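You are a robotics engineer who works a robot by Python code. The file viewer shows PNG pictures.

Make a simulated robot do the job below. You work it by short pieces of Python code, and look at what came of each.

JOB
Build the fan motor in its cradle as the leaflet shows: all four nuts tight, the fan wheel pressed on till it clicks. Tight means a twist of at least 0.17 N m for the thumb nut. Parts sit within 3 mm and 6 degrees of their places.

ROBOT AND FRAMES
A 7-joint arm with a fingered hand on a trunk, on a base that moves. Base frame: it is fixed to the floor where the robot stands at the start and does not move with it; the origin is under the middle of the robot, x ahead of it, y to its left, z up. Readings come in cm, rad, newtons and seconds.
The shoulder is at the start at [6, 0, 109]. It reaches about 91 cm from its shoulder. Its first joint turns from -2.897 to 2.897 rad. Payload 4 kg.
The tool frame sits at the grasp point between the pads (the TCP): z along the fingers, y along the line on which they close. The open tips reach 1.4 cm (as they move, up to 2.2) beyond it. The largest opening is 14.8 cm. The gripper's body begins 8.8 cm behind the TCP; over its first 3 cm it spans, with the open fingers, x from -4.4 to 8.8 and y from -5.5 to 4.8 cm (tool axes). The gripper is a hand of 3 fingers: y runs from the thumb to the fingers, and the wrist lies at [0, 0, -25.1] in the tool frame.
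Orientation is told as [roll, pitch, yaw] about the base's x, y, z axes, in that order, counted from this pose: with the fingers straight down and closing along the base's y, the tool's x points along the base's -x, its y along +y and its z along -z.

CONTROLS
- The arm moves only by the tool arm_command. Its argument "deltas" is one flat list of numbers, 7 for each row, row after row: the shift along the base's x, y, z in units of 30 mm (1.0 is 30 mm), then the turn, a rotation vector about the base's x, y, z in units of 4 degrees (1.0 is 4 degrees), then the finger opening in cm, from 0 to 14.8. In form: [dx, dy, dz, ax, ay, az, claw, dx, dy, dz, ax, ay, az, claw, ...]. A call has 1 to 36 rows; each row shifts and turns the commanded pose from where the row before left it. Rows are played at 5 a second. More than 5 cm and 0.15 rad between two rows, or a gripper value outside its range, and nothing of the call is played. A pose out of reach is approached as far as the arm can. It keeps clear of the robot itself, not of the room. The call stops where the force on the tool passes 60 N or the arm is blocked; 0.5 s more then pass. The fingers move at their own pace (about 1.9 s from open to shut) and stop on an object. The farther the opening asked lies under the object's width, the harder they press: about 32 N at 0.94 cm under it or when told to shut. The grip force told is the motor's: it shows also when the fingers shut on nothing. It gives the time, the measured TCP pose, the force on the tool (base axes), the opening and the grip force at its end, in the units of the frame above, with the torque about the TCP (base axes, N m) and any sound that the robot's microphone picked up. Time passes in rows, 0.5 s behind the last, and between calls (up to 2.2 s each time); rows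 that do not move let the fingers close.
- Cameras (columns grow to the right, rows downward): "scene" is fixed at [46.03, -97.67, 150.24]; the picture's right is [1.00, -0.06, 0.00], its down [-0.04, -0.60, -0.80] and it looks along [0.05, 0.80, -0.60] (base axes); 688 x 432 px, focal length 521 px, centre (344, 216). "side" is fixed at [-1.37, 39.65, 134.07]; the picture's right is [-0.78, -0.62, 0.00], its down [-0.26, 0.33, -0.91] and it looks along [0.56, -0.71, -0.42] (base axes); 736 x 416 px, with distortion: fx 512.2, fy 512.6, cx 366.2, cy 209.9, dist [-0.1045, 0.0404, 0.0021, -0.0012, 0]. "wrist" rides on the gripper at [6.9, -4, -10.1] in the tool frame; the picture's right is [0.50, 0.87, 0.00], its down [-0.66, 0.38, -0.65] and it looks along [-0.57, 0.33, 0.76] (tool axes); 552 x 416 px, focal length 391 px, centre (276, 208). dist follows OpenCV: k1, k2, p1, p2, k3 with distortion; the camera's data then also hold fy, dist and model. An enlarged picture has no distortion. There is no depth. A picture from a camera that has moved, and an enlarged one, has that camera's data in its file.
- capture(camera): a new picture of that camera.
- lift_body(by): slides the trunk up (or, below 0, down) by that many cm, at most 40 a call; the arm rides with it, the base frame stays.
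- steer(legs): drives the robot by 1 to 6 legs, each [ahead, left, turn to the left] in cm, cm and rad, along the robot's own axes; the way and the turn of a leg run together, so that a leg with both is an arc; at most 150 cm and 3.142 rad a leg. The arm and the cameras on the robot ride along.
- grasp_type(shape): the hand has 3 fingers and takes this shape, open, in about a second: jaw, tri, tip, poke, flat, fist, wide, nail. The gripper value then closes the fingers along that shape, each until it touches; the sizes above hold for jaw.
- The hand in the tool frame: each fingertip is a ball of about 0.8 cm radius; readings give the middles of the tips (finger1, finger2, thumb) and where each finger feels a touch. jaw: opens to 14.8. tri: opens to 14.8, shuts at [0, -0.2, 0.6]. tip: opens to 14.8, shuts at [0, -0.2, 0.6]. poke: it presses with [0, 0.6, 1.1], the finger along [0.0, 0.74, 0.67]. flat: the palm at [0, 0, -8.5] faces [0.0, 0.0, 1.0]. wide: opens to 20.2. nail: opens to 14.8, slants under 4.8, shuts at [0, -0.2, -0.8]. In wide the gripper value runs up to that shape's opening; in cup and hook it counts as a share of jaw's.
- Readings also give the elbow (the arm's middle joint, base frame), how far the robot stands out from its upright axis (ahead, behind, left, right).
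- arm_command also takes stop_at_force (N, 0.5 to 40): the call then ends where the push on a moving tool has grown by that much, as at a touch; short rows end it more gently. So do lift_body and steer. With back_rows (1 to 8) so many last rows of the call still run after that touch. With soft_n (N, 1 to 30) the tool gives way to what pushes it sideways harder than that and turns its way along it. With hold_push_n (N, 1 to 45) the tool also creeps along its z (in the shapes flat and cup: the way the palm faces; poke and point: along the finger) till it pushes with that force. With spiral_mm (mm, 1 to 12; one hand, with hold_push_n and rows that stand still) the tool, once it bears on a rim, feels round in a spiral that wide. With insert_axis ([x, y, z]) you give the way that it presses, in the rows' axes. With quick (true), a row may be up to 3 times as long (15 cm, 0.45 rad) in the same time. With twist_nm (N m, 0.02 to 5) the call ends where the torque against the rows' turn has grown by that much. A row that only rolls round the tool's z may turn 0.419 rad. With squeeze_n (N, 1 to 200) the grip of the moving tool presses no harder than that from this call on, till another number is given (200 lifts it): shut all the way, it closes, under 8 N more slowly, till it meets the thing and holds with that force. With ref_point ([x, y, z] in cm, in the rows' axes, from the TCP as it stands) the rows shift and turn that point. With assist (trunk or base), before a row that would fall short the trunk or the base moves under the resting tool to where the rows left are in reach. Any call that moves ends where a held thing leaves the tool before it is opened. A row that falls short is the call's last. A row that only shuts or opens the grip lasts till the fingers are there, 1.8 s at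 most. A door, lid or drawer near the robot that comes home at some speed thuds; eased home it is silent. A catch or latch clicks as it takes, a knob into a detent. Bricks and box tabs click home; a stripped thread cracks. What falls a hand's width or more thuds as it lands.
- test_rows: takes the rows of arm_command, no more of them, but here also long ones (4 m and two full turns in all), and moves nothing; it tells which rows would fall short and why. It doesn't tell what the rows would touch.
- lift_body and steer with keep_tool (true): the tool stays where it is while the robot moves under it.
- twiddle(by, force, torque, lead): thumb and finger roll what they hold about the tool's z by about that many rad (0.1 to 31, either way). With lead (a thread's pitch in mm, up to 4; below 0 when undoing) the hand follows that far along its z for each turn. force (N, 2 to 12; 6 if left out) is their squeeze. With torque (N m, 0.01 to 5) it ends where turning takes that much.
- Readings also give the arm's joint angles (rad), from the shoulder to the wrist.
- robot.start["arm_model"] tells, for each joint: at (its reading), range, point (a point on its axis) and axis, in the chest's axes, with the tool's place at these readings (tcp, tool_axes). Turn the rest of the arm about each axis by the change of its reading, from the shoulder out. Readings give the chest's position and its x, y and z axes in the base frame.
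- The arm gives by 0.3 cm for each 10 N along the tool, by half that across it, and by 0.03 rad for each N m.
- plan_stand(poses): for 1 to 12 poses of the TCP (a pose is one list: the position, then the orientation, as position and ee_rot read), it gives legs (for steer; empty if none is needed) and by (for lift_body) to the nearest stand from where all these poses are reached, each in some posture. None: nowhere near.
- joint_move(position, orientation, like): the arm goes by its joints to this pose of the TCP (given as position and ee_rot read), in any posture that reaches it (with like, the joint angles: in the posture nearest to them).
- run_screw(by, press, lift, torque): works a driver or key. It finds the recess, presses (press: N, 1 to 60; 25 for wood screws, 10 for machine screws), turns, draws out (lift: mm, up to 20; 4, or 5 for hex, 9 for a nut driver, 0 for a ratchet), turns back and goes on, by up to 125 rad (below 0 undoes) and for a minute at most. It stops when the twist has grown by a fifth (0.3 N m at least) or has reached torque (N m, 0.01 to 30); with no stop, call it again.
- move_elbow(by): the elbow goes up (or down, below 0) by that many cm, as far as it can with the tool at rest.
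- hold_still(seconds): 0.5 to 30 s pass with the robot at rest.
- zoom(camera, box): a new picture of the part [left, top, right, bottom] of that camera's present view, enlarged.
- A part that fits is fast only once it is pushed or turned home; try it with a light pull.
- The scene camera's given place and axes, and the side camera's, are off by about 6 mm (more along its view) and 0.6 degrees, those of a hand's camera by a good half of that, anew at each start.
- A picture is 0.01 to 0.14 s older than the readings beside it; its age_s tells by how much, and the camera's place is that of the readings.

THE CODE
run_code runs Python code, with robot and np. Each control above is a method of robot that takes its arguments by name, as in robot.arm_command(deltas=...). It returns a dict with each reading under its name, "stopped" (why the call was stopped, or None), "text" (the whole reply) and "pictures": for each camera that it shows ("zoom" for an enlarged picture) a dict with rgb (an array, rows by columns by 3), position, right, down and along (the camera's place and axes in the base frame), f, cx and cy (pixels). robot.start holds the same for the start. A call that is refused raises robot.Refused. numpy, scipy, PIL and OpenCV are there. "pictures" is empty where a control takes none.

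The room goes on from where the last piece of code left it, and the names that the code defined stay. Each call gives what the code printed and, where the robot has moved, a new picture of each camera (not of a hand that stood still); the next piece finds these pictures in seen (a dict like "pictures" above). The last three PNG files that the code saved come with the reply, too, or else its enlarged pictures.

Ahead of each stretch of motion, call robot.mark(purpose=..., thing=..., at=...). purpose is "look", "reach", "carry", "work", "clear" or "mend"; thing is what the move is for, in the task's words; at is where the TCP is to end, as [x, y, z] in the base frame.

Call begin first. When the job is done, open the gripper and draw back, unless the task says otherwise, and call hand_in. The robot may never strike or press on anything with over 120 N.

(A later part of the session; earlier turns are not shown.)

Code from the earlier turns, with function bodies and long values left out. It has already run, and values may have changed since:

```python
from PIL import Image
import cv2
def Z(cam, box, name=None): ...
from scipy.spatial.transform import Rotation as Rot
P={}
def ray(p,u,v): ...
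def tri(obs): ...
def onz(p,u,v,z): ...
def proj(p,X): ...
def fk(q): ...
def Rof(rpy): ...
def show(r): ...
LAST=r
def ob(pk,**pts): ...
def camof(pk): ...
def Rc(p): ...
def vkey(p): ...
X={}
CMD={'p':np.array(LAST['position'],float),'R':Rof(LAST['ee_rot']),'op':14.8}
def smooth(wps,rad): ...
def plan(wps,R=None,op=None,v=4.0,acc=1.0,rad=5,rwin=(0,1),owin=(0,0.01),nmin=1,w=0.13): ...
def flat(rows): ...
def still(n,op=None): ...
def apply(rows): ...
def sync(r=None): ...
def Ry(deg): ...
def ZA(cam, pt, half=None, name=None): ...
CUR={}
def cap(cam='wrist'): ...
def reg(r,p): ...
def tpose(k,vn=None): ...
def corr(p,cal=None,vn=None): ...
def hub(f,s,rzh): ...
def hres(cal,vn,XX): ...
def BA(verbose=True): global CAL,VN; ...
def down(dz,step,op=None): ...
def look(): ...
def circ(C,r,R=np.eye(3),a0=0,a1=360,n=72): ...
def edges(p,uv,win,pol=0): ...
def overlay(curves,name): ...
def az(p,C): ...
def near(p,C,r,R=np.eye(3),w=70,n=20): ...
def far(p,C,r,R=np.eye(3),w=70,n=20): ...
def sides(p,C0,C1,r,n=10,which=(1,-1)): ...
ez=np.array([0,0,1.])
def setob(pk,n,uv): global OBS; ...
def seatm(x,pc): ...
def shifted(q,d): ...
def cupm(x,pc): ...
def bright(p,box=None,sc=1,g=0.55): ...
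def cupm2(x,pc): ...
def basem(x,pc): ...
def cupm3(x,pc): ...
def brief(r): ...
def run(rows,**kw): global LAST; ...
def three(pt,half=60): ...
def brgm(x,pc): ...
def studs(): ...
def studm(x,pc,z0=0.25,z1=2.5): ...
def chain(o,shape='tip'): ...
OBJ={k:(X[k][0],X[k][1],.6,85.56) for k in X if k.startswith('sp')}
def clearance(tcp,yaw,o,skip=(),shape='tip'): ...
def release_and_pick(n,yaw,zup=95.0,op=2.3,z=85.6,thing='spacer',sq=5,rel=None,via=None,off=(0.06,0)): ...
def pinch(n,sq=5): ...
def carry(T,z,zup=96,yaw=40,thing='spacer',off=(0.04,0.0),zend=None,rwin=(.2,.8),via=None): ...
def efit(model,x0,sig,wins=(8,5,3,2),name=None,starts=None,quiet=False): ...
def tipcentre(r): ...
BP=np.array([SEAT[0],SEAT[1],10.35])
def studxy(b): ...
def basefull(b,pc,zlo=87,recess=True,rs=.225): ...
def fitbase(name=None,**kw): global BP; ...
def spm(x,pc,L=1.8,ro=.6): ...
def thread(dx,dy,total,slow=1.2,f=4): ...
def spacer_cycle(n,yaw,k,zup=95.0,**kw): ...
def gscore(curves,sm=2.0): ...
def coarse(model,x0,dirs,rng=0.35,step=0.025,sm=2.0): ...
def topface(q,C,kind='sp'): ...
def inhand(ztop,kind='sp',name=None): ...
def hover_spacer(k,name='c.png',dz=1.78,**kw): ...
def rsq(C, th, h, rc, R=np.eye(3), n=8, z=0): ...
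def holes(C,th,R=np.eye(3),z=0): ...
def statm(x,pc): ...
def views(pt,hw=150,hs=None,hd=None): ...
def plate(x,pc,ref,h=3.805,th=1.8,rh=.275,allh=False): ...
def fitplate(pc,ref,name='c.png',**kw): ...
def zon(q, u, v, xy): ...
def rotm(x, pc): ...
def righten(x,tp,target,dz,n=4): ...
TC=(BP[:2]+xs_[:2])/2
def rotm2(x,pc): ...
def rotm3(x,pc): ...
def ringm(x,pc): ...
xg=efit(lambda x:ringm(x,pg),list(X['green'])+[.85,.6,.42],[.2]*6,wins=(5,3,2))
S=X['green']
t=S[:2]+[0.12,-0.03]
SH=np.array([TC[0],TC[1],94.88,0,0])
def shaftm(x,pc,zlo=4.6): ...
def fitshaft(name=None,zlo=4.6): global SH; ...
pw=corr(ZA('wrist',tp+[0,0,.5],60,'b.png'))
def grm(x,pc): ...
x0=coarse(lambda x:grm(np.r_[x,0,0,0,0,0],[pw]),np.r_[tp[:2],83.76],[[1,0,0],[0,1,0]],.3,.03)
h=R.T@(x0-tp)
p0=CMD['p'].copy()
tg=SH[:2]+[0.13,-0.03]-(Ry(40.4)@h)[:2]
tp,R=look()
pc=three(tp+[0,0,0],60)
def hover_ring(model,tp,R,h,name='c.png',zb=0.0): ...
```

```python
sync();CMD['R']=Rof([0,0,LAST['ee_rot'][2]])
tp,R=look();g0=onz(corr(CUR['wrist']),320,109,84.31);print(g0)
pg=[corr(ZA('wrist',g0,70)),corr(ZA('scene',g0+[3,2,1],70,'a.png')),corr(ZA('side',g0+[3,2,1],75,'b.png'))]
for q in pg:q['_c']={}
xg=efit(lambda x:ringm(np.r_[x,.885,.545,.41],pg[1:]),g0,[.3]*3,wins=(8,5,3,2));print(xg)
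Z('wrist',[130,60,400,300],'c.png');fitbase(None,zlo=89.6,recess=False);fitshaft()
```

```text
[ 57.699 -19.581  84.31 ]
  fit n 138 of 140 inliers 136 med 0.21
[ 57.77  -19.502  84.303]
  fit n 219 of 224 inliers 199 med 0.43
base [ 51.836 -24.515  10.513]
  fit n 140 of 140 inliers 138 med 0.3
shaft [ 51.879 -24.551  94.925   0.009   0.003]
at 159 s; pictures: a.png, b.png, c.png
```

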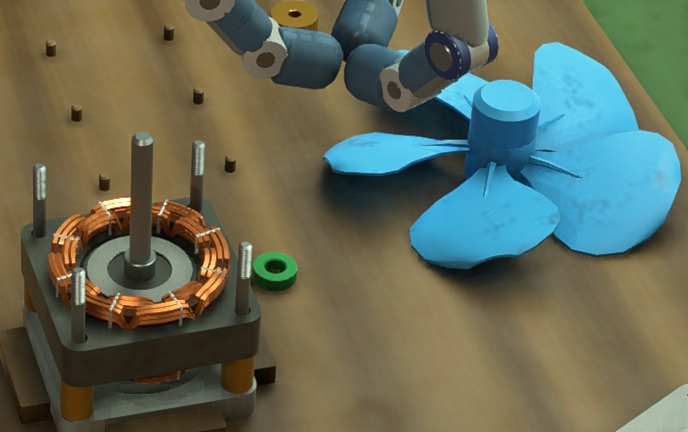

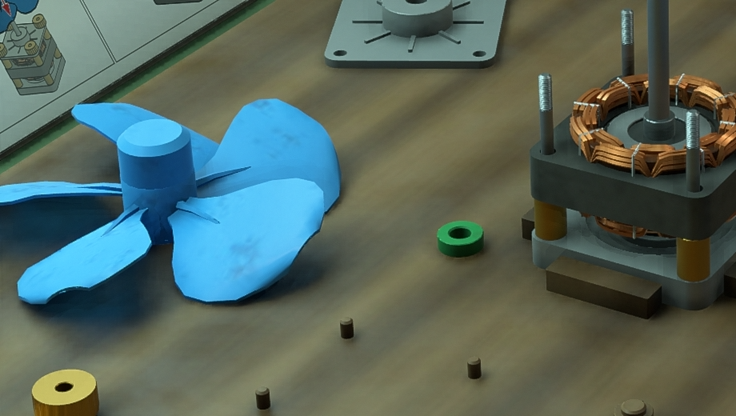

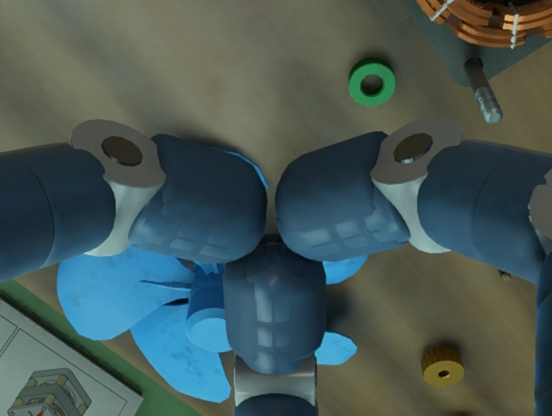

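```python
def bluemask(p):
    im=p['rgb'].astype(float);m=(im[...,2]>im[...,0]*1.25+8)&(im[...,2]>im[...,1]*0.98)
    return cv2.dilate(m.astype(np.uint8),np.ones((3,3),np.uint8))>0
g=np.stack(np.meshgrid(np.arange(59,77,.15),np.arange(-22.5,-4,.15),np.arange(83.8,88.3,.15),indexing='ij'),-1).reshape(-1,3);keep=np.ones(len(g),bool)
for k in('s6','d5','wAd','w0full'):
    q=corr(P[k]);m=bluemask(q);uv=np.floor(proj(q,g)).astype(int);H,W=m.shape;ins=(uv[:,0]>=0)&(uv[:,0]<W)&(uv[:,1]>=0)&(uv[:,1]<H)
    keep&=~ins|m[uv[:,1].clip(0,H-1),uv[:,0].clip(0,W-1)]
FANV=g[keep];print(len(FANV),FANV.min(0),FANV.max(0))
im=np.zeros((1000,1300,3),np.uint8)
def px(p): return (int((p[0]-46)*40),int((-4-p[1])*40))
for v in FANV[np.argsort(FANV[:,2])]: c=int((v[2]-83.8)/4.5*255);cv2.circle(im,px(v),4,(c,80,255-c),-1)
cv2.circle(im,px(xg),35,(0,255,0),2)
for s in rsq(np.r_[BP[:2],0],BP[2],3.8,.7): cv2.line(im,px(s[0]),px(s[-1]),(255,255,255),2)
for s in studxy(BP).values(): cv2.circle(im,px(s),28,(255,255,255),1)
from scipy.spatial import cKDTree
FT=cKDTree(FANV)
OBJ.pop('fan',None);OBJ.pop('green',None)
def setmotor(ztop=88.55):
    sc=np.array(list(studxy(BP).values()))
    for i in range(4):
        OBJ['stud'+'ABCD'[i]]=(*sc[i],.23,91.75)
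        for f in np.linspace(0,1,10,endpoint=False): p=sc[i]*(1-f)+sc[(i+1)%4]*f;OBJ['motor%d%.1f'%(i,f)]=(p[0],p[1],.72,ztop)
    OBJ['mshaft']=(BP[0],BP[1],.4,94.95)
setmotor()
a=np.radians(BP[2]);e1=np.array([np.cos(a),np.sin(a)]);e2=np.array([-e1[1],e1[0]])
for j,(u,w) in enumerate(((e1,e2),(e2,e1))):
    for s in np.linspace(-1.8,1.8,8): p=BP[:2]+u*4.5+w*s;OBJ['cradle%d%.1f'%(j,s)]=(p[0],p[1],.6,84.6);cv2.circle(im,px(p),24,(200,150,50),1)
def fanclear(tcp,yaw,o,shape):
    ch=chain(o,shape);d=9
    for a in np.radians(yaw+np.array([30,150,270])):
        pts=np.stack([tcp[0]+ch[:,0]*np.cos(a),tcp[1]+ch[:,0]*np.sin(a),tcp[2]-ch[:,1]],1);d=min(d,FT.query(pts)[0].min()-.95)
    return round(d,2)
for y in range(-30,91,5): print(y,clearance([xg[0],xg[1],83.72],y,2.6,('xx',),'nail'),fanclear([xg[0],xg[1],83.72],y,2.6,'nail'))
Image.fromarray(im).save('a.png')
```

```text
105452 [ 60.05 -20.85  83.8 ] [75.65 -5.7  88.15]
-30 (-1.0, 'motor10.4') 0.22
-25 (-1.0, 'motor10.6') -0.14
-20 (-1.0, 'motor10.7') -0.55
-15 (-0.64, 'motor10.8') -0.85
-10 (-0.39, 'cradle00.8') -0.86
-5 (-0.17, 'cradle00.3') -0.88
0 (0.1, 'cradle00.3') -0.86
5 (0.39, 'cradle00.8') -0.88
10 (0.54, 'cradle11.8') -0.9
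15 (0.23, 'cradle11.8') -0.89
20 (-0.03, 'cradle11.8') -0.89
25 (-0.21, 'cradle11.8') -0.89
30 (-0.32, 'motor10.0') -0.85
35 (-0.61, 'motor10.0') -0.6
40 (-0.94, 'motor00.9') -0.2
45 (-1.0, 'motor00.6') 0.21
50 (-1.0, 'studB') 0.64
55 (-1.0, 'studB') 1.07
60 (-1.0, 'motor10.0') 1.5
65 (-1.0, 'motor10.1') 1.9
70 (-1.0, 'motor10.1') 1.72
75 (-1.0, 'motor10.2') 1.32
80 (-1.0, 'motor10.3') 0.93
85 (-1.0, 'motor10.3') 0.54
90 (-1.0, 'motor10.4') 0.22
at 159 s; pictures: a.png
```

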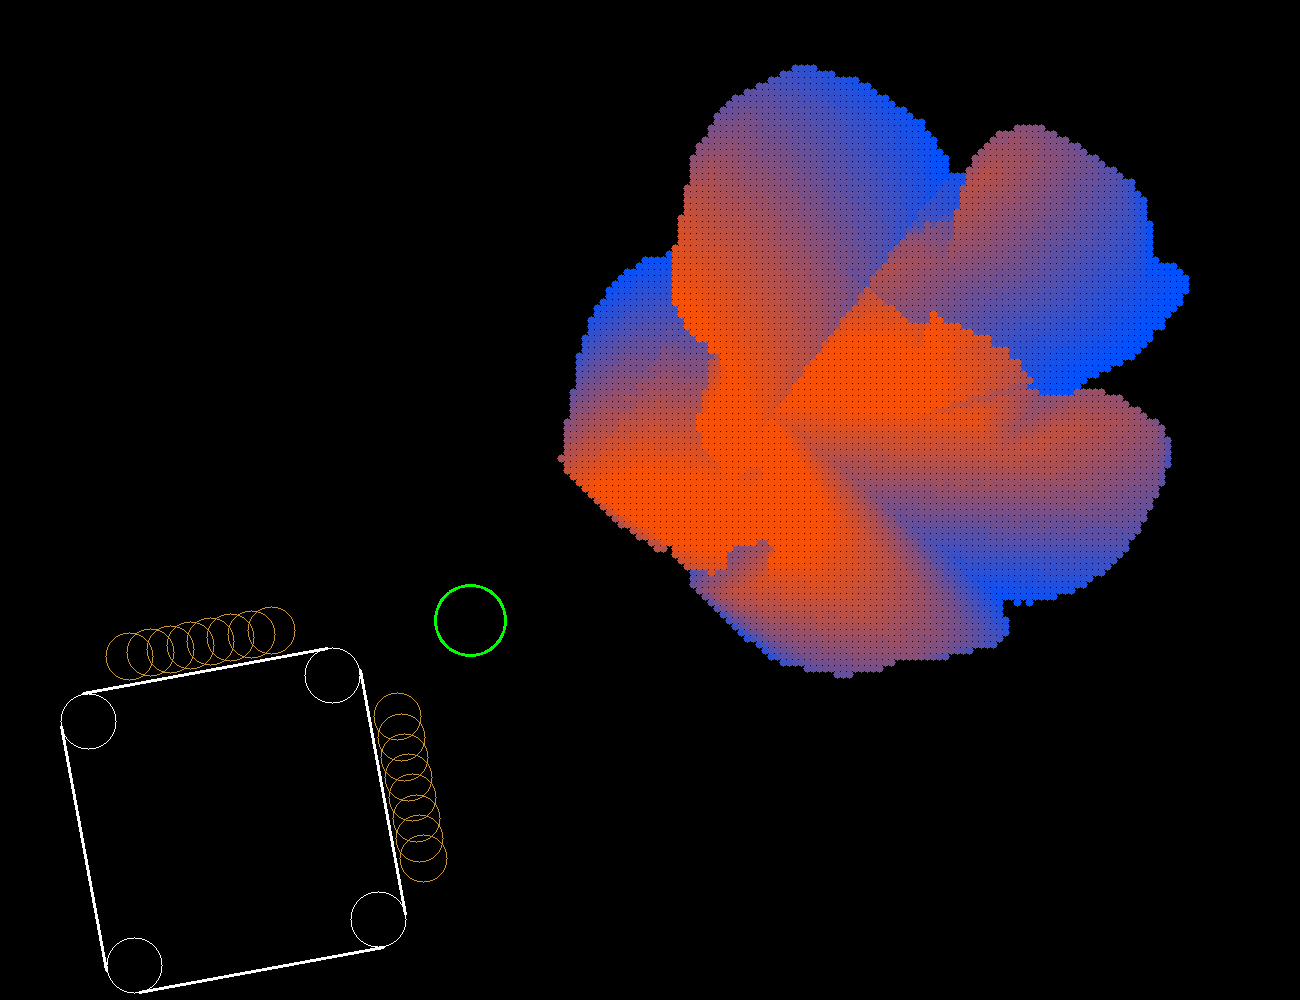

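```python
pf=[corr(P['s6']),corr(P['d5'])]
for q in pf:q['_c']={}
def hubm(x,pc):
    o=[]
    for q in pc: o+=[(q,circ(x[:3],x[3],n=30)),near(q,x[:3]-x[5]*ez,x[4],w=80)]+sides(q,x[:3]-.4*ez,x[:3]-1.5*ez,x[4],8)
    return o
xf=efit(lambda x:hubm(x,pf),list(X['fan'])+[.95,1.2,.25],[.2]*6,wins=(5,3,2),name='b.png');print(xf)
V=FANV.copy();keep=np.ones(len(V),bool)
for kk in range(1,5):
    Rk=Rot.from_euler('z',72*kk,degrees=True).as_matrix();c=np.r_[xf[:2],0];gk=(V-c)@Rk.T+c
    for k in('s6','d5','wAd'):
        q=corr(P[k]);m=cv2.dilate(bluemask(q).astype(np.uint8),np.ones((3,3),np.uint8))>0;uv=np.floor(proj(q,gk)).astype(int);H,W=m.shape;ins=(uv[:,0]>=0)&(uv[:,0]<W)&(uv[:,1]>=0)&(uv[:,1]<H)
        keep&=~ins|m[uv[:,1].clip(0,H-1),uv[:,0].clip(0,W-1)]
FANV=V[keep];FT=cKDTree(FANV);print(len(FANV),FANV.min(0),FANV.max(0))
im[:,540:]=0
for v in FANV[np.argsort(FANV[:,2])]: c=int((v[2]-83.8)/4.5*255);cv2.circle(im,px(v),4,(c,80,255-c),-1)
Image.fromarray(im).save('a.png')
for y in range(-10,21,3): print(y,clearance([xg[0],xg[1],83.72],y,2.6,('xx',),'nail'),fanclear([xg[0],xg[1],83.72],y,2.6,'nail'))
```

```text
fit n 125 of 132 inliers 120 med 0.12
[ 67.989 -13.321  87.946   1.102   1.395   0.31 ]
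59859 [ 60.5  -20.85  83.8 ] [74.9  -6.   88.15]
-10 (-0.39, 'cradle00.8') 0.52
-7 (-0.26, 'cradle00.3') 0.28
-4 (-0.12, 'cradle00.3') 0.05
-1 (0.04, 'cradle00.3') -0.18
2 (0.22, 'cradle00.3') -0.4
5 (0.39, 'cradle00.8') -0.61
8 (0.54, 'cradle00.8') -0.71
11 (0.48, 'cradle11.8') -0.71
14 (0.29, 'cradle11.8') -0.7
17 (0.12, 'cradle11.8') -0.68
20 (-0.03, 'cradle11.8') -0.55
at 159 s; pictures: b.png, a.png
```

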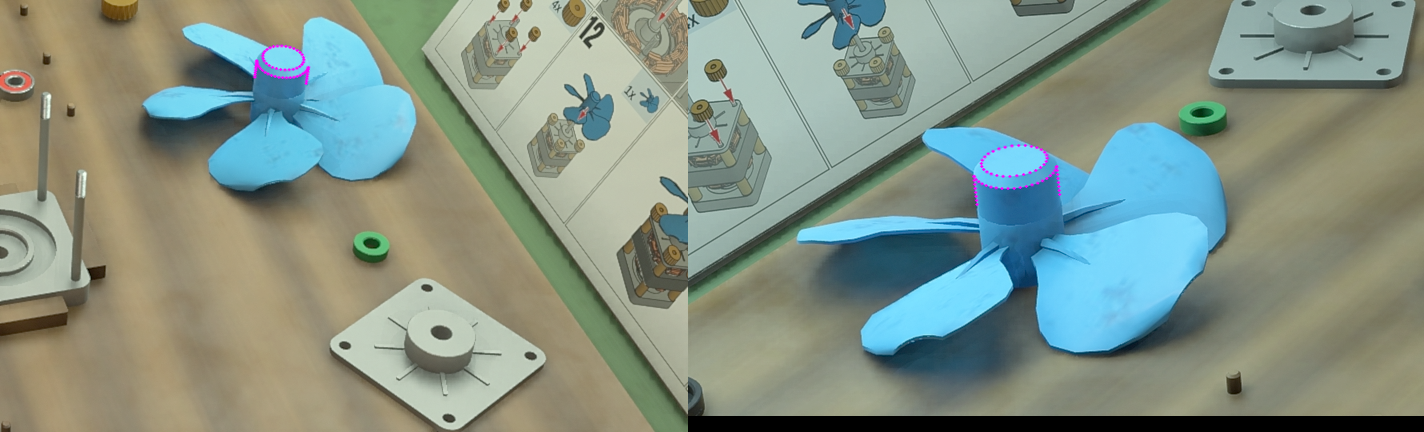

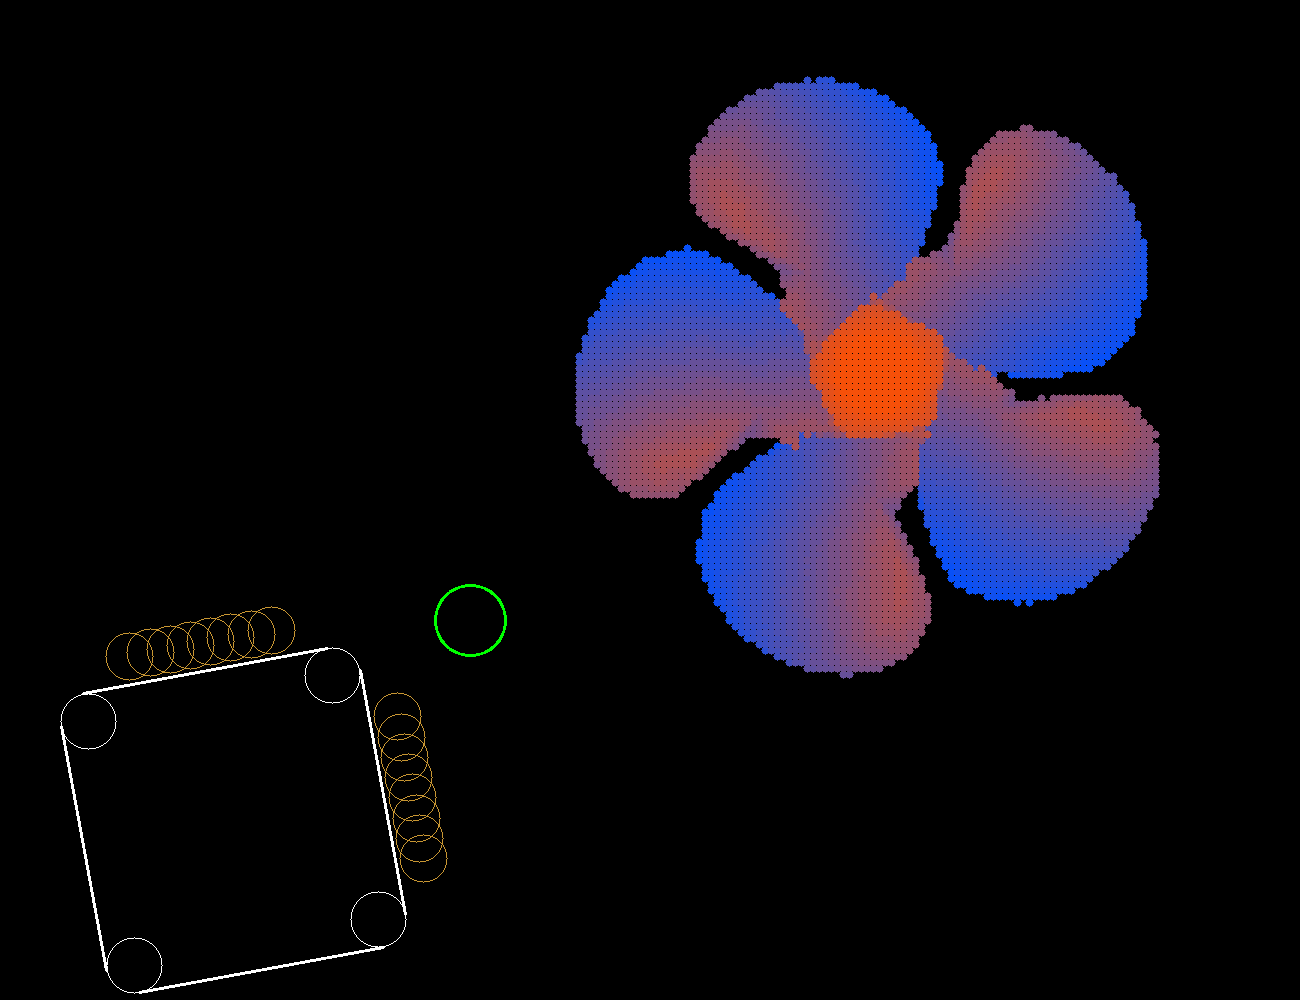

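```python
X['green']=xg[:3].copy();S=X['green']
robot.mark(purpose='mend',thing='green ring',at=[S[0],S[1],83.75])
t=S[:2]+[0.0,0.0]
rows=plan([[t[0],t[1],97.5],[t[0],t[1],89.5]],R=Ry(-122.5),op=2.6,v=1.5,acc=.4,rad=1.5,rwin=(0,.38),w=.145)
print(len(rows),robot.test_rows(deltas=flat(rows))['text'][:300])
```

```text
Traceback (most recent call last):
  File "code75", line 6, in <module>
    print(len(rows),robot.test_rows(deltas=flat(rows))['text'][:300])
                    ~~~~~~~~~~~~~~~^^^^^^^^^^^^^^^^^^^
Refused: deltas must be a list of 7 to 252 entries
at 159 s; pictures: none, as the robot has not moved
```

```python
rows=plan([[t[0],t[1],96.5]],R=Ry(-122.5),op=2.6,v=1.5,acc=.6,w=.148)
print(len(rows),robot.test_rows(deltas=flat(rows))['text'][:300])
r=run(rows+[[0,0,-1/3,0,0,0,2.6],[0,0,-1.6/3,0,0,0,2.6],[0,0,-1.6/3,0,0,0,2.6],[0,0,-1.6/3,0,0,0,2.6],[0,0,-1/3,0,0,0,2.6]])
tp,R=look();print(tp-S,LAST['joint angles']);ZA('scene',S+[0,0,3],80,'b.png');ZA('side',S+[0,0,3],85,'c.png');
```

```text
21 every row is in reach
fingertips at the last pose, as now bent (base frame): [[58.5, -18.9, 97.6], [57.5, -20.4, 97.6], [56.7, -18.9, 97.6]]
t=164.7 position: [57.43, -19.44, 89.97] | force: [-0.4, 0.6, 0.5] | ft_torque: [-0.01, -0.01, 0.02] | opening: 2.53 | gripper_force: 0.1 | fingertips: [[1.84, 1.02, -0.77], [-1.84, 0.99, -0.81], [0.02, -2.09, -0.78]]
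  meas-cmd [-0.34   0.062  0.27 ] [-0.002  0.006 -0.002]
[-0.226  0.061  5.607] [-0.347, 0.461, -0.168, 2.0, 0.115, 0.696, 0.862]
at 165 s; pictures: scene, wrist, side, b.png, c.png
```

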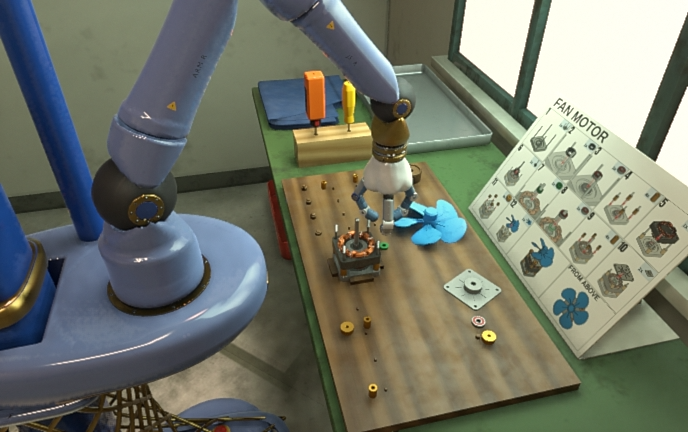

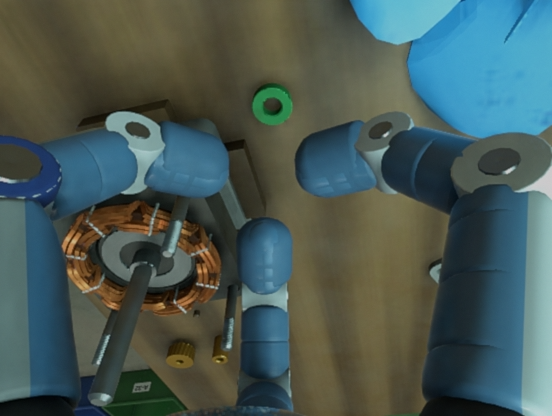

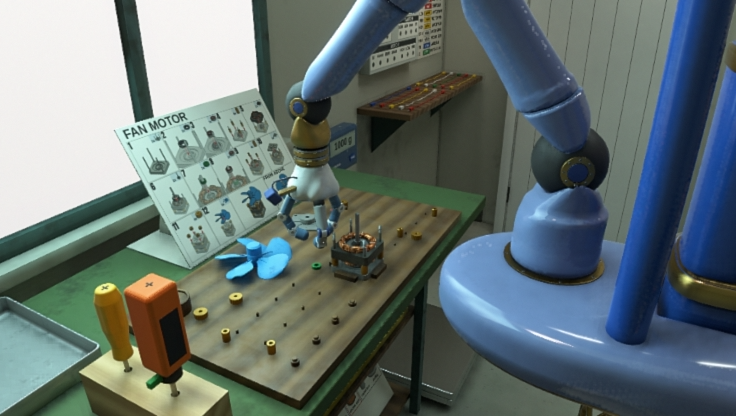

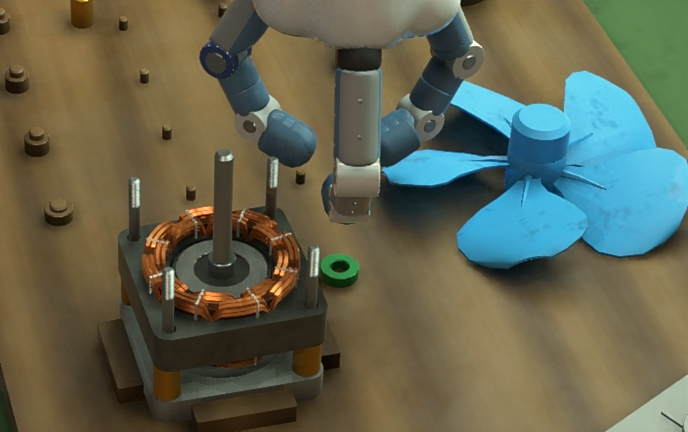

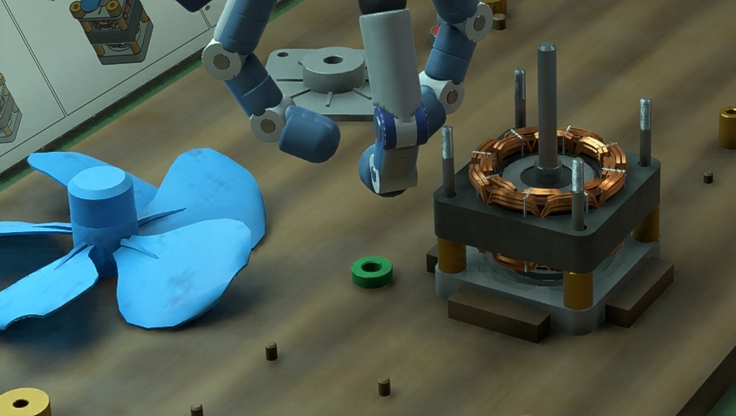

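```python
z0=tp[2]
r=run([[0.26/3,-0.08/3,-0.3/3,0,0,0,2.6]]+down(z0-0.3-84.3,.46)+down(.8,.1),stop_at_force=2.5)
tp,R=look();print(tp-S,tp);ZA('scene',S+[0,0,3],80,'b.png');ZA('side',S+[0,0,3],85,'c.png');
```

```text
t=169.4 position: [57.85, -19.39, 83.8] | force: [-0.4, -1.1, 1.4] | ft_torque: [0.0, 0.01, 0.02] | opening: 2.55 | gripper_force: 0.0 | fingertips: [[1.84, 1.02, -0.77], [-1.84, 0.99, -0.81], [0.02, -2.09, -0.78]] | touch: [-, [-1.37, 1.23, 0.02], -] | stopped in row 21: the force on the tool changed by as much as was asked; the commanded pose now lies on the row's line, as far along as the tool got
  meas-cmd [-0.18   0.192  0.51 ] [-0.003  0.004 -0.002]
[ 0.083  0.095 -0.507] [ 57.853 -19.407  83.796]
at 169 s; pictures: scene, wrist, side, b.png, c.png
```

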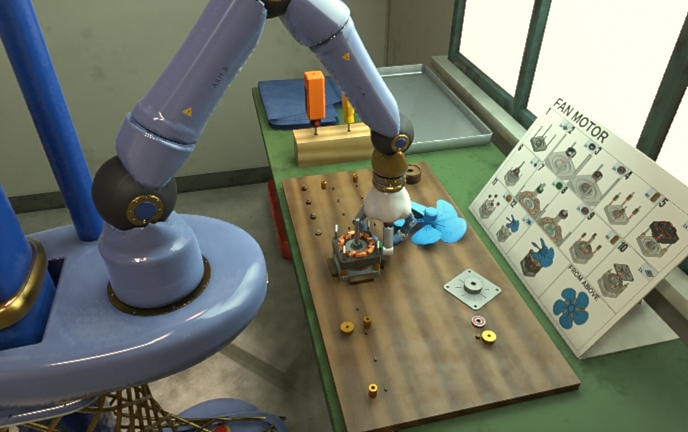

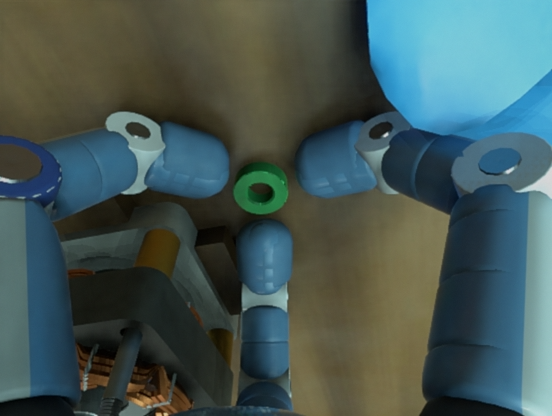

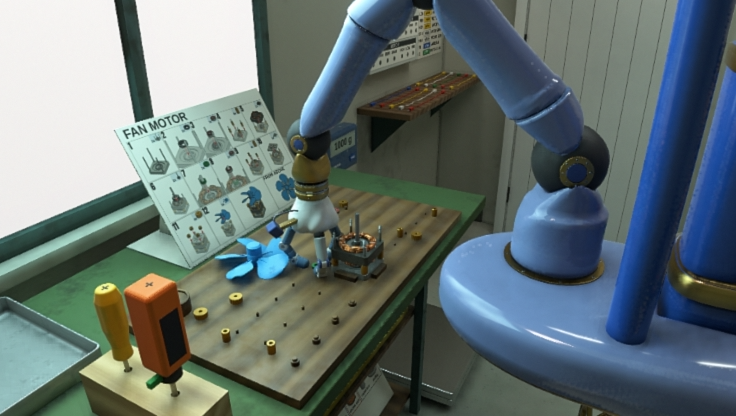

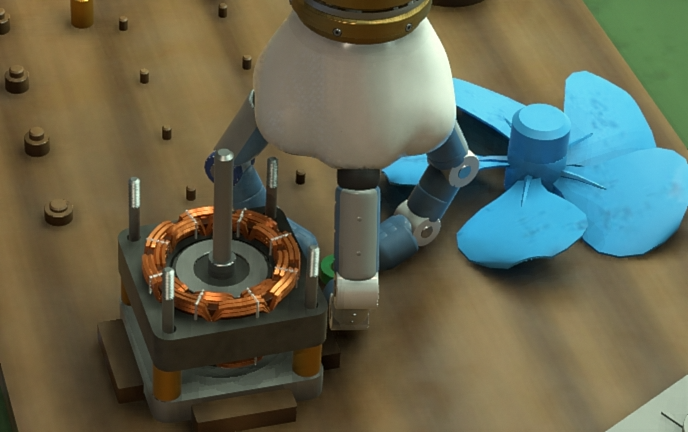

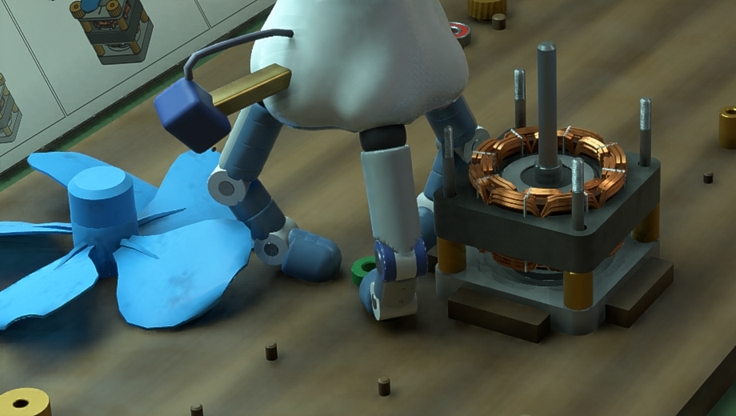

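```python
r=run(still(4,0.0),squeeze_n=8,hold_push_n=3)
def ringpose(model,zb,name=None):
    tp,R=look();q=corr(ZA('wrist',tp+[0,0,.4],60,name));q['_c']={};return q
q1=ringpose(grm,0)
r=run([[0,0,.4/3,0,0,0,0],[0,0,.5/3,0,0,0,0]]+still(3))
q2=ringpose(grm,0)
Image.fromarray(np.hstack([bright(q1,g=.7),bright(q2,g=.7)])).save('a.png')
```

```text
t=170.8 position: [57.88, -19.32, 83.64] | force: [-0.5, -0.7, 1.7] | mean force: [0.38, -0.58, 2.64] | ft_torque: [0.03, -0.02, 0.0] | opening: 1.47 | gripper_force: 7.7 | fingertips: [[1.3, 0.72, -0.88], [-1.21, 0.74, -0.9], [-0.04, -1.39, -0.9]] | touch: [[0.78, 0.44, -0.57], [-0.79, 0.43, -0.6], [0.03, -0.86, -0.57]]
  meas-cmd [-0.15   0.262 -0.16 ] [-0.001  0.003 -0.002]
t=171.8 position: [57.82, -19.49, 84.63] | force: [0.3, 0.1, -0.7] | mean force: [0.05, -0.27, 0.12] | ft_torque: [-0.01, 0.02, -0.01] | opening: 1.46 | gripper_force: 7.9 | fingertips: [[1.3, 0.72, -0.88], [-1.21, 0.74, -0.9], [-0.04, -1.39, -0.9]] | touch: [[0.84, 0.42, -0.46], [-0.81, 0.5, -0.45], [-0.14, -1.0, -0.62]]
  meas-cmd [-0.21   0.092 -0.07 ] [-0.001  0.003 -0.002]
at 172 s; pictures: scene, wrist, side, a.png
```

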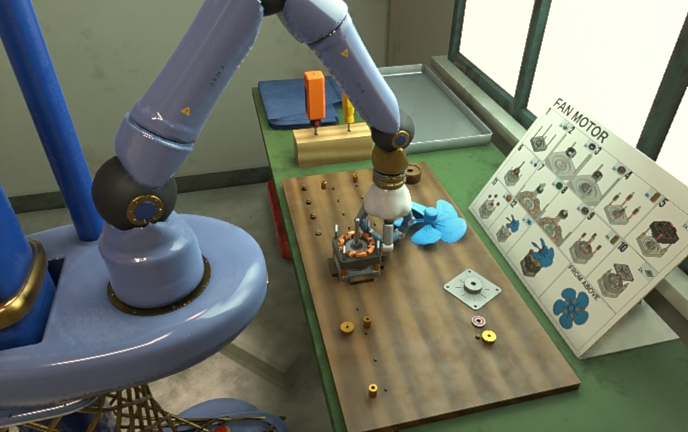

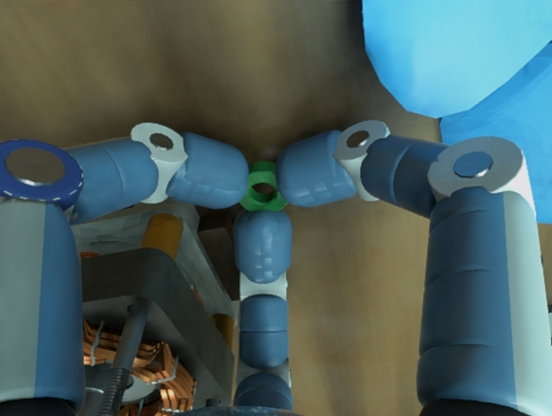

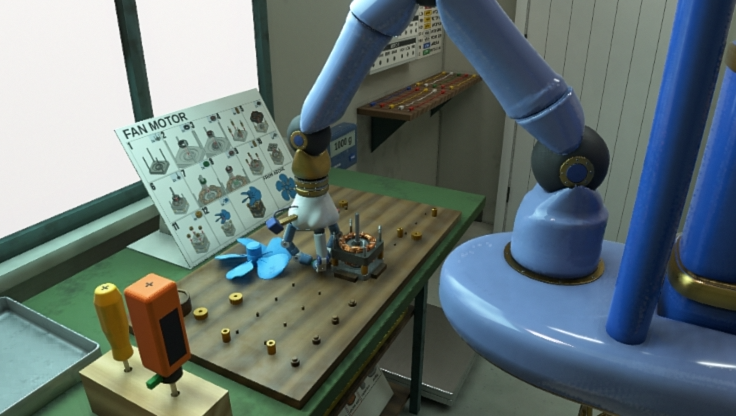

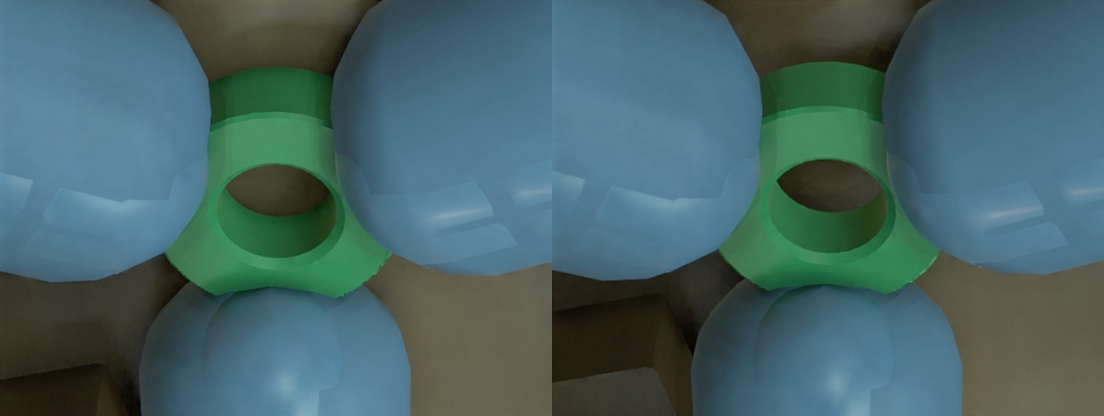

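```python
out=[bright(q2,g=.7)]
for i in range(2):
    r=robot.hold_still(seconds=1.5);LAST=r;print(r['t'],r['opening'],r['gripper_force'],r.get('touch'))
    out.append(bright(ringpose(grm,0),g=.7))
Image.fromarray(np.hstack(out)).save('a.png')
```

```text
173.3 1.46 7.4 [[0.73, 0.42, -0.48], [-0.74, 0.37, -0.56], [0.0, -0.85, -0.58]]
174.8 1.41 8.4 [[0.79, 0.38, -0.5], [-0.81, 0.39, -0.61], [0.0, -0.86, -0.5]]
at 175 s; pictures: scene, wrist, side, a.png
```

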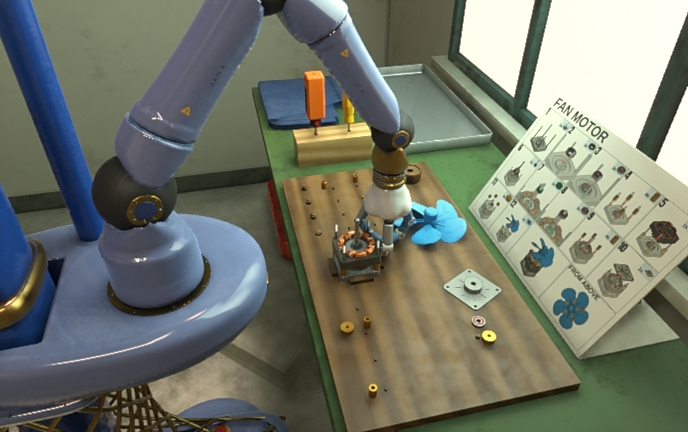

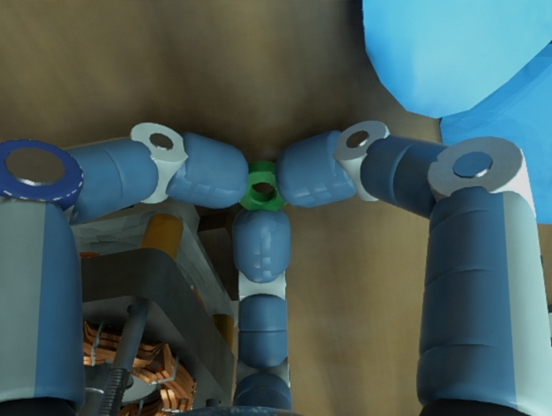

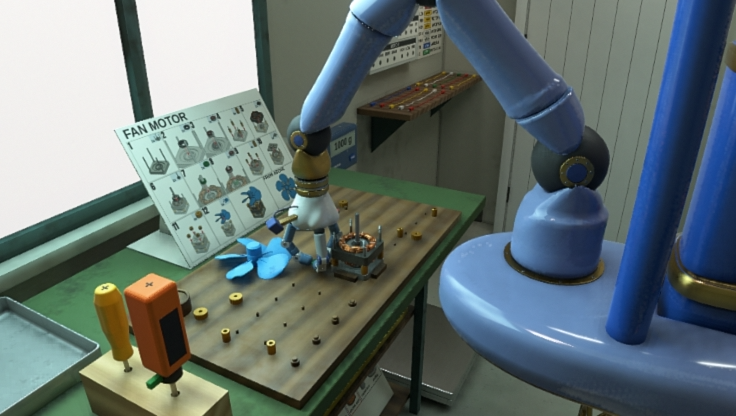

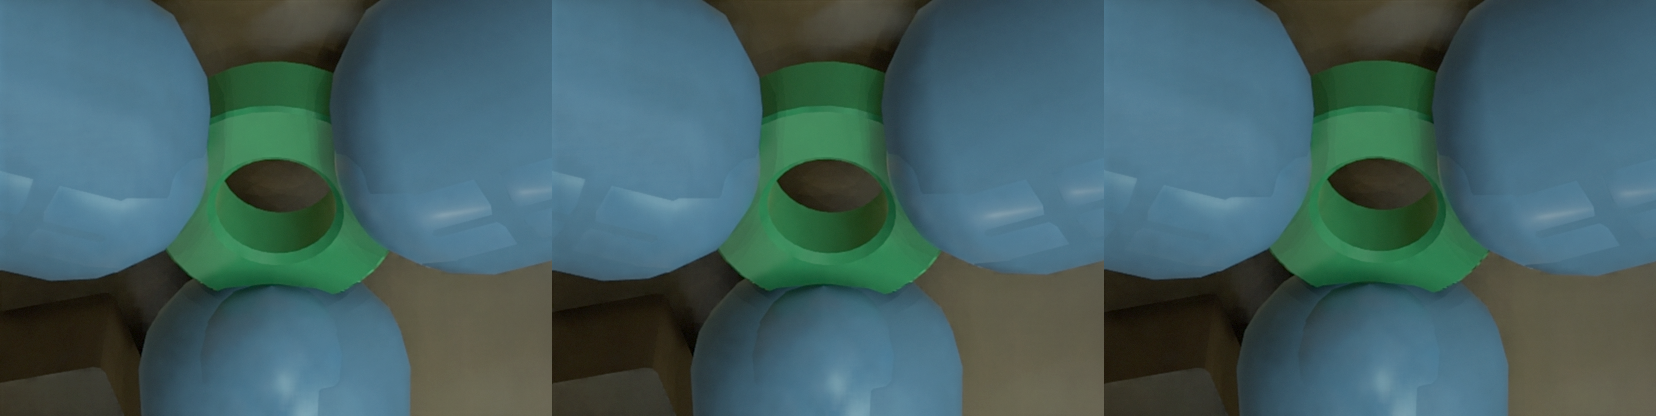

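```python
tp,R=look();q=ringpose(grm,0)
x0=coarse(lambda x:grm(np.r_[x,0,0,0,0,0],[q]),np.r_[tp[:2],tp[2]+.03],[[1,0,0],[0,1,0]],.3,.03);h=R.T@(x0-tp);print(h)
robot.mark(purpose='carry',thing='green ring',at=[SH[0],SH[1],90])
p0=CMD['p'].copy();tg=SH[:2]+[0.2,-0.12]-(Ry(-79.6)@h)[:2]
rows=plan([[p0[0],p0[1],97.3],[tg[0],tg[1],97.3],[tg[0],tg[1],95.5]],R=Ry(-79.6),v=1.3,acc=.3,rad=[1.5,1.2],rwin=(.52,.95));print(len(rows))
r=run(rows)
tp,R=look();pc=three(tp+[0,0,0],60)
if not r['stopped']: x=hover_ring(grm,tp,R,h)
```

```text
[ 0.117 -0.039 -0.03 ]
21
t=179.4 position: [51.84, -24.8, 95.44] | force: [-0.7, -0.1, -0.6] | ft_torque: [-0.01, -0.02, 0.0] | opening: 1.4 | gripper_force: 7.8 | fingertips: [[1.32, 0.71, -0.96], [-1.25, 0.65, -0.9], [-0.04, -1.39, -0.9]] | touch: [[0.74, 0.39, -0.28], [-0.8, 0.37, -0.32], [0.13, -0.87, -0.32]]
  meas-cmd [-0.299 -0.021 -0.06 ] [-0.003  0.    -0.008]
  fit n 59 of 72 inliers 40 med 0.59
  fit n 140 of 160 inliers 120 med 0.5
fixed only [-0.234 -0.016  0.457] ring [ 51.86  -24.692  95.371  -0.061  -0.094   0.138  -0.175  -0.166] off [-0.019 -0.141  0.446]
at 179 s; pictures: scene, wrist, side, c.png
```

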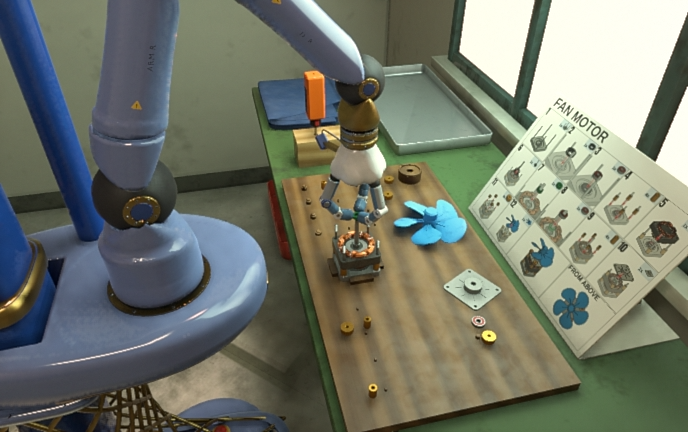

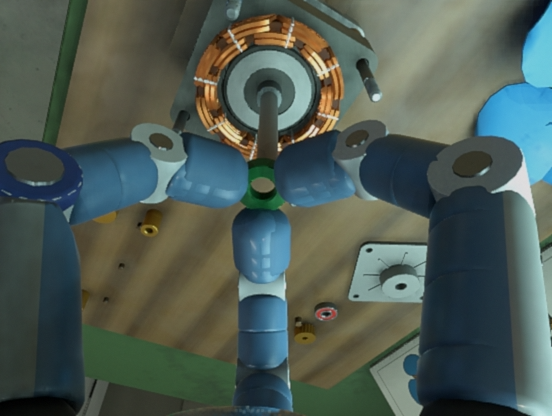

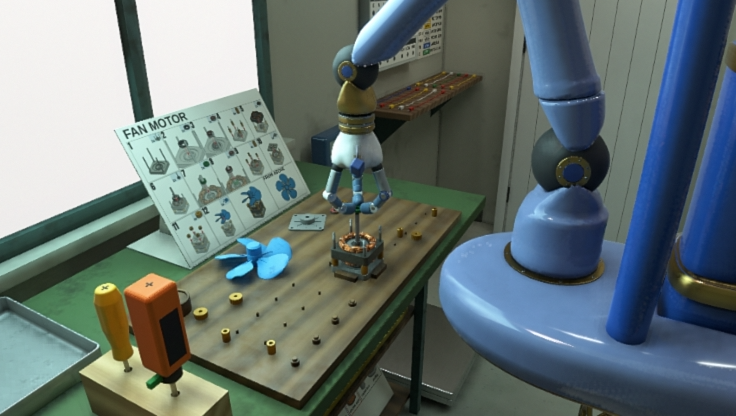

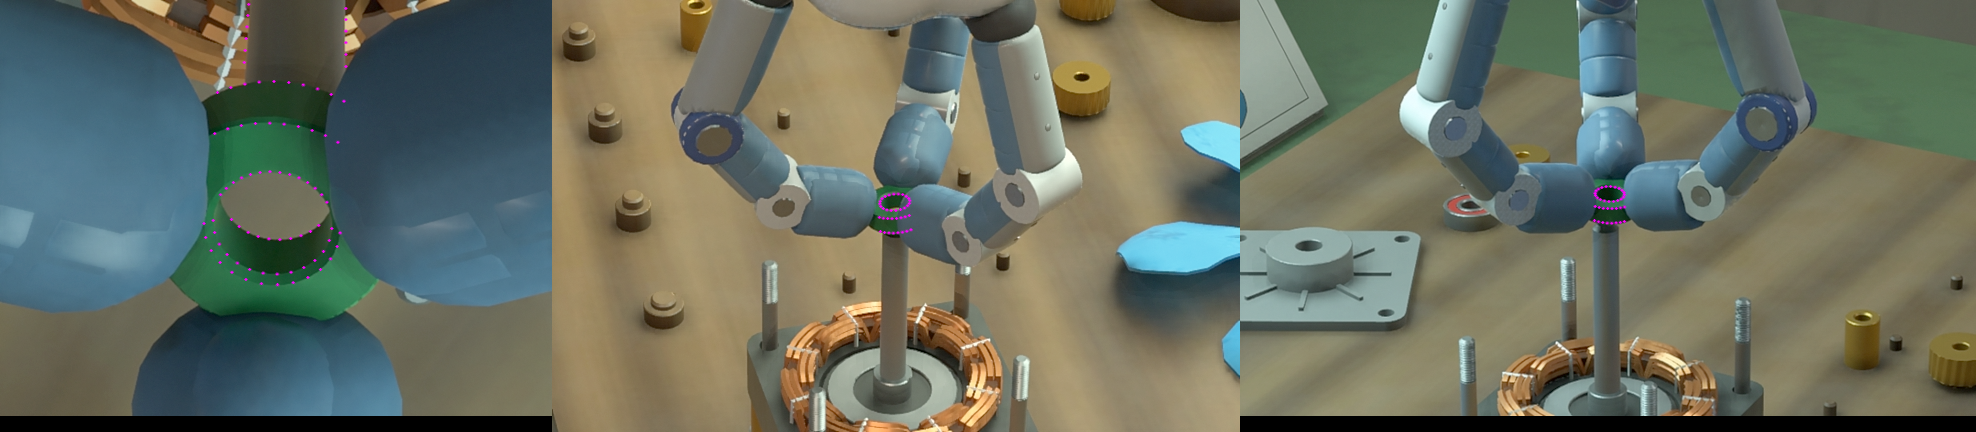

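```python
r=run([[0.05/3,0.10/3,-0.05/3,0,0,0,0]]+down(.15,.15)+down(1.2,.15)+down(3.6,.45)+down(.5,.17),stop_at_force=4)
tp,R=look();print(tp);pc=three(tp,70);Image.fromarray(np.hstack([pc[0]['rgb'],pc[1]['rgb'][:416],pc[2]['rgb']])).save('c.png')
```

```text
t=184.1 position: [51.99, -24.54, 90.01] | force: [-0.7, 0.4, 0.4] | ft_torque: [-0.01, 0.0, -0.01] | opening: 1.41 | gripper_force: 7.9 | fingertips: [[1.32, 0.71, -0.96], [-1.25, 0.65, -0.9], [-0.04, -1.39, -0.9]] | touch: [[0.84, 0.44, -0.26], [-0.83, 0.35, -0.28], [0.1, -0.93, -0.15]]
  meas-cmd [-0.199  0.139  0.01 ] [-0.003  0.    -0.01 ]
[ 51.974 -24.604  89.976]
at 184 s; pictures: scene, wrist, side, c.png
```

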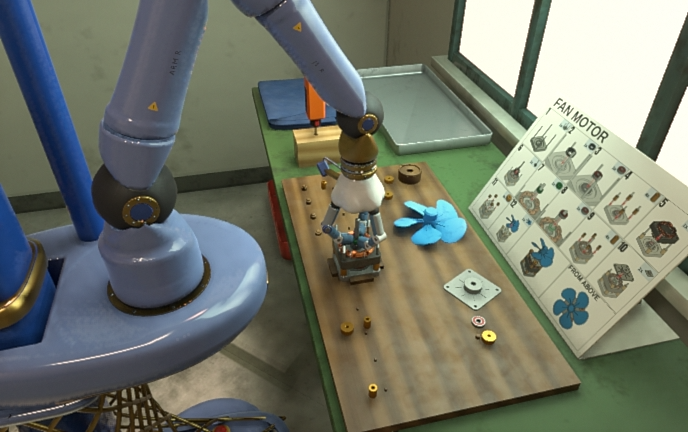

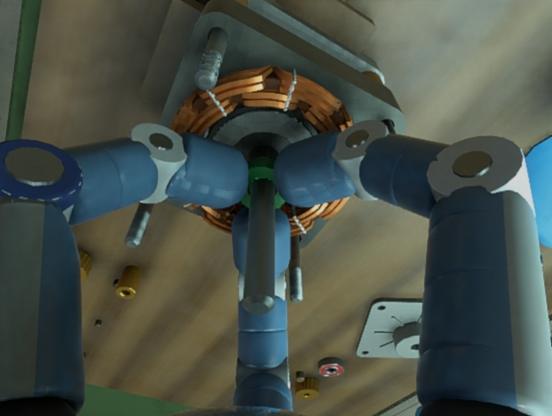

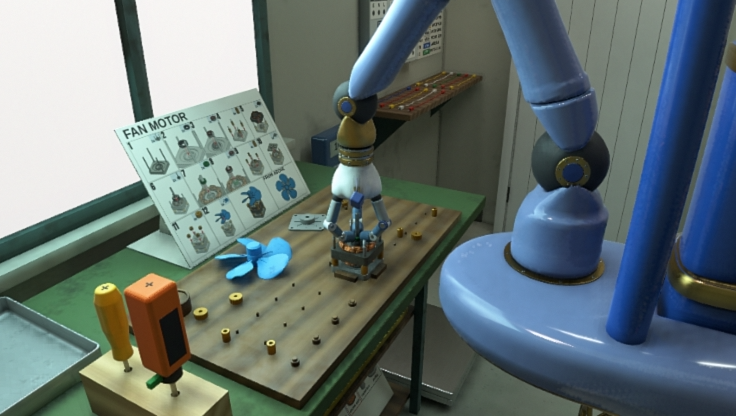

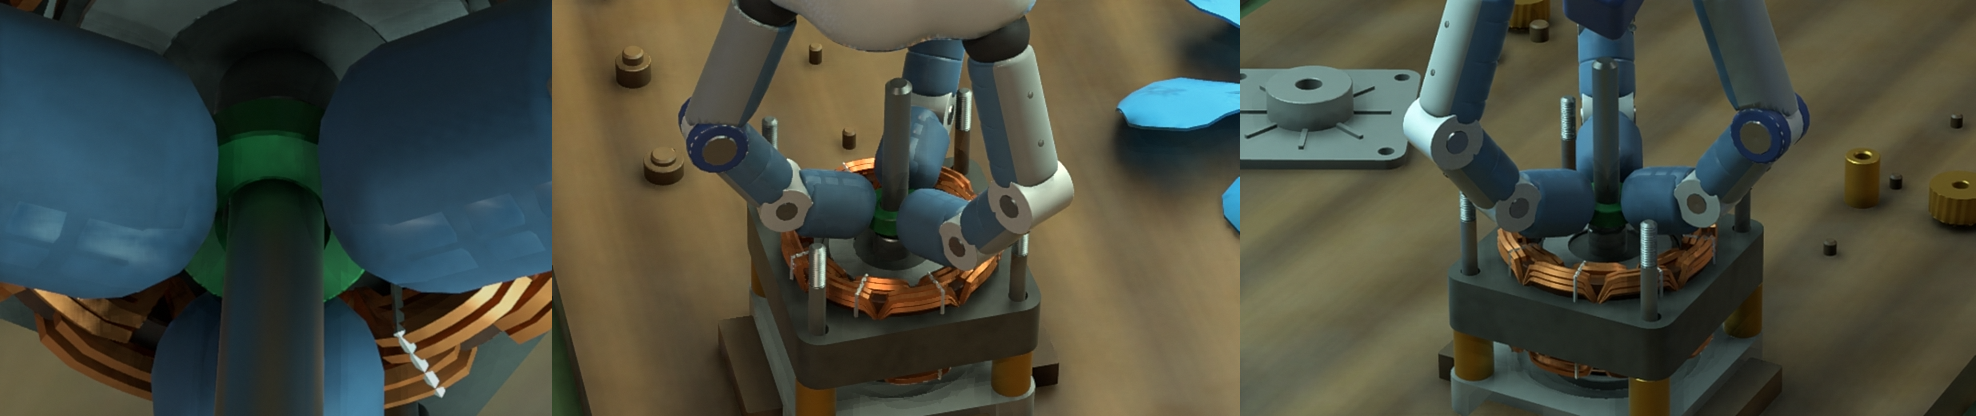

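```python
p0=CMD['p'].copy();S=X['brg2']
robot.mark(purpose='clear',thing='green ring',at=[p0[0],p0[1],97])
r=run([[0,0,0,0,0,0,3.1]])
robot.mark(purpose='reach',thing='upper bearing',at=[S[0],S[1],83.75])
t=S[:2]+[0.2,-0.1]
r=run(plan([[p0[0],p0[1],98],[t[0],t[1],95],[t[0],t[1],85.0]],R=Ry(-41),op=3.1,v=3.2,acc=.7,rad=[2.0,6],rwin=(.25,.8)))
tp,R=look();print(tp-S);ZA('wrist',S,130,'a.png');fitshaft('b.png',zlo=4.2);fitbase(None,zlo=89.6,recess=False)
```

```text
t=185.8 position: [51.98, -24.54, 89.99] | force: [-1.1, 0.2, -0.6] | mean force: [-0.44, 0.01, 0.01] | ft_torque: [0.0, 0.04, 0.05] | opening: 3.31 | gripper_force: 0.0 | fingertips: [[2.32, 1.36, -0.8], [-1.96, 1.11, -0.82], [0.07, -2.4, -0.87]] | touch: [[3.27, 2.78, -1.39], -, -]
  meas-cmd [-0.209  0.139 -0.01 ] [-0.003  0.    -0.008]
t=189.6 position: [71.15, -39.88, 84.9] | force: [-0.6, -0.2, -0.6] | ft_torque: [-0.02, -0.02, -0.01] | opening: 3.1 | gripper_force: 0.1 | fingertips: [[1.99, 1.01, -0.73], [-2.08, 1.14, -0.75], [0.07, -2.4, -0.87]]
  meas-cmd [-0.298  0.097 -0.1  ] [-0.003 -0.001 -0.003]
[-0.067  0.04   0.482]
  fit n 138 of 140 inliers 133 med 0.26
shaft [ 51.881 -24.534  94.928   0.012   0.006]
  fit n 221 of 224 inliers 205 med 0.33
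base [ 51.839 -24.508  10.575]
at 190 s; pictures: scene, wrist, side, a.png, b.png
```

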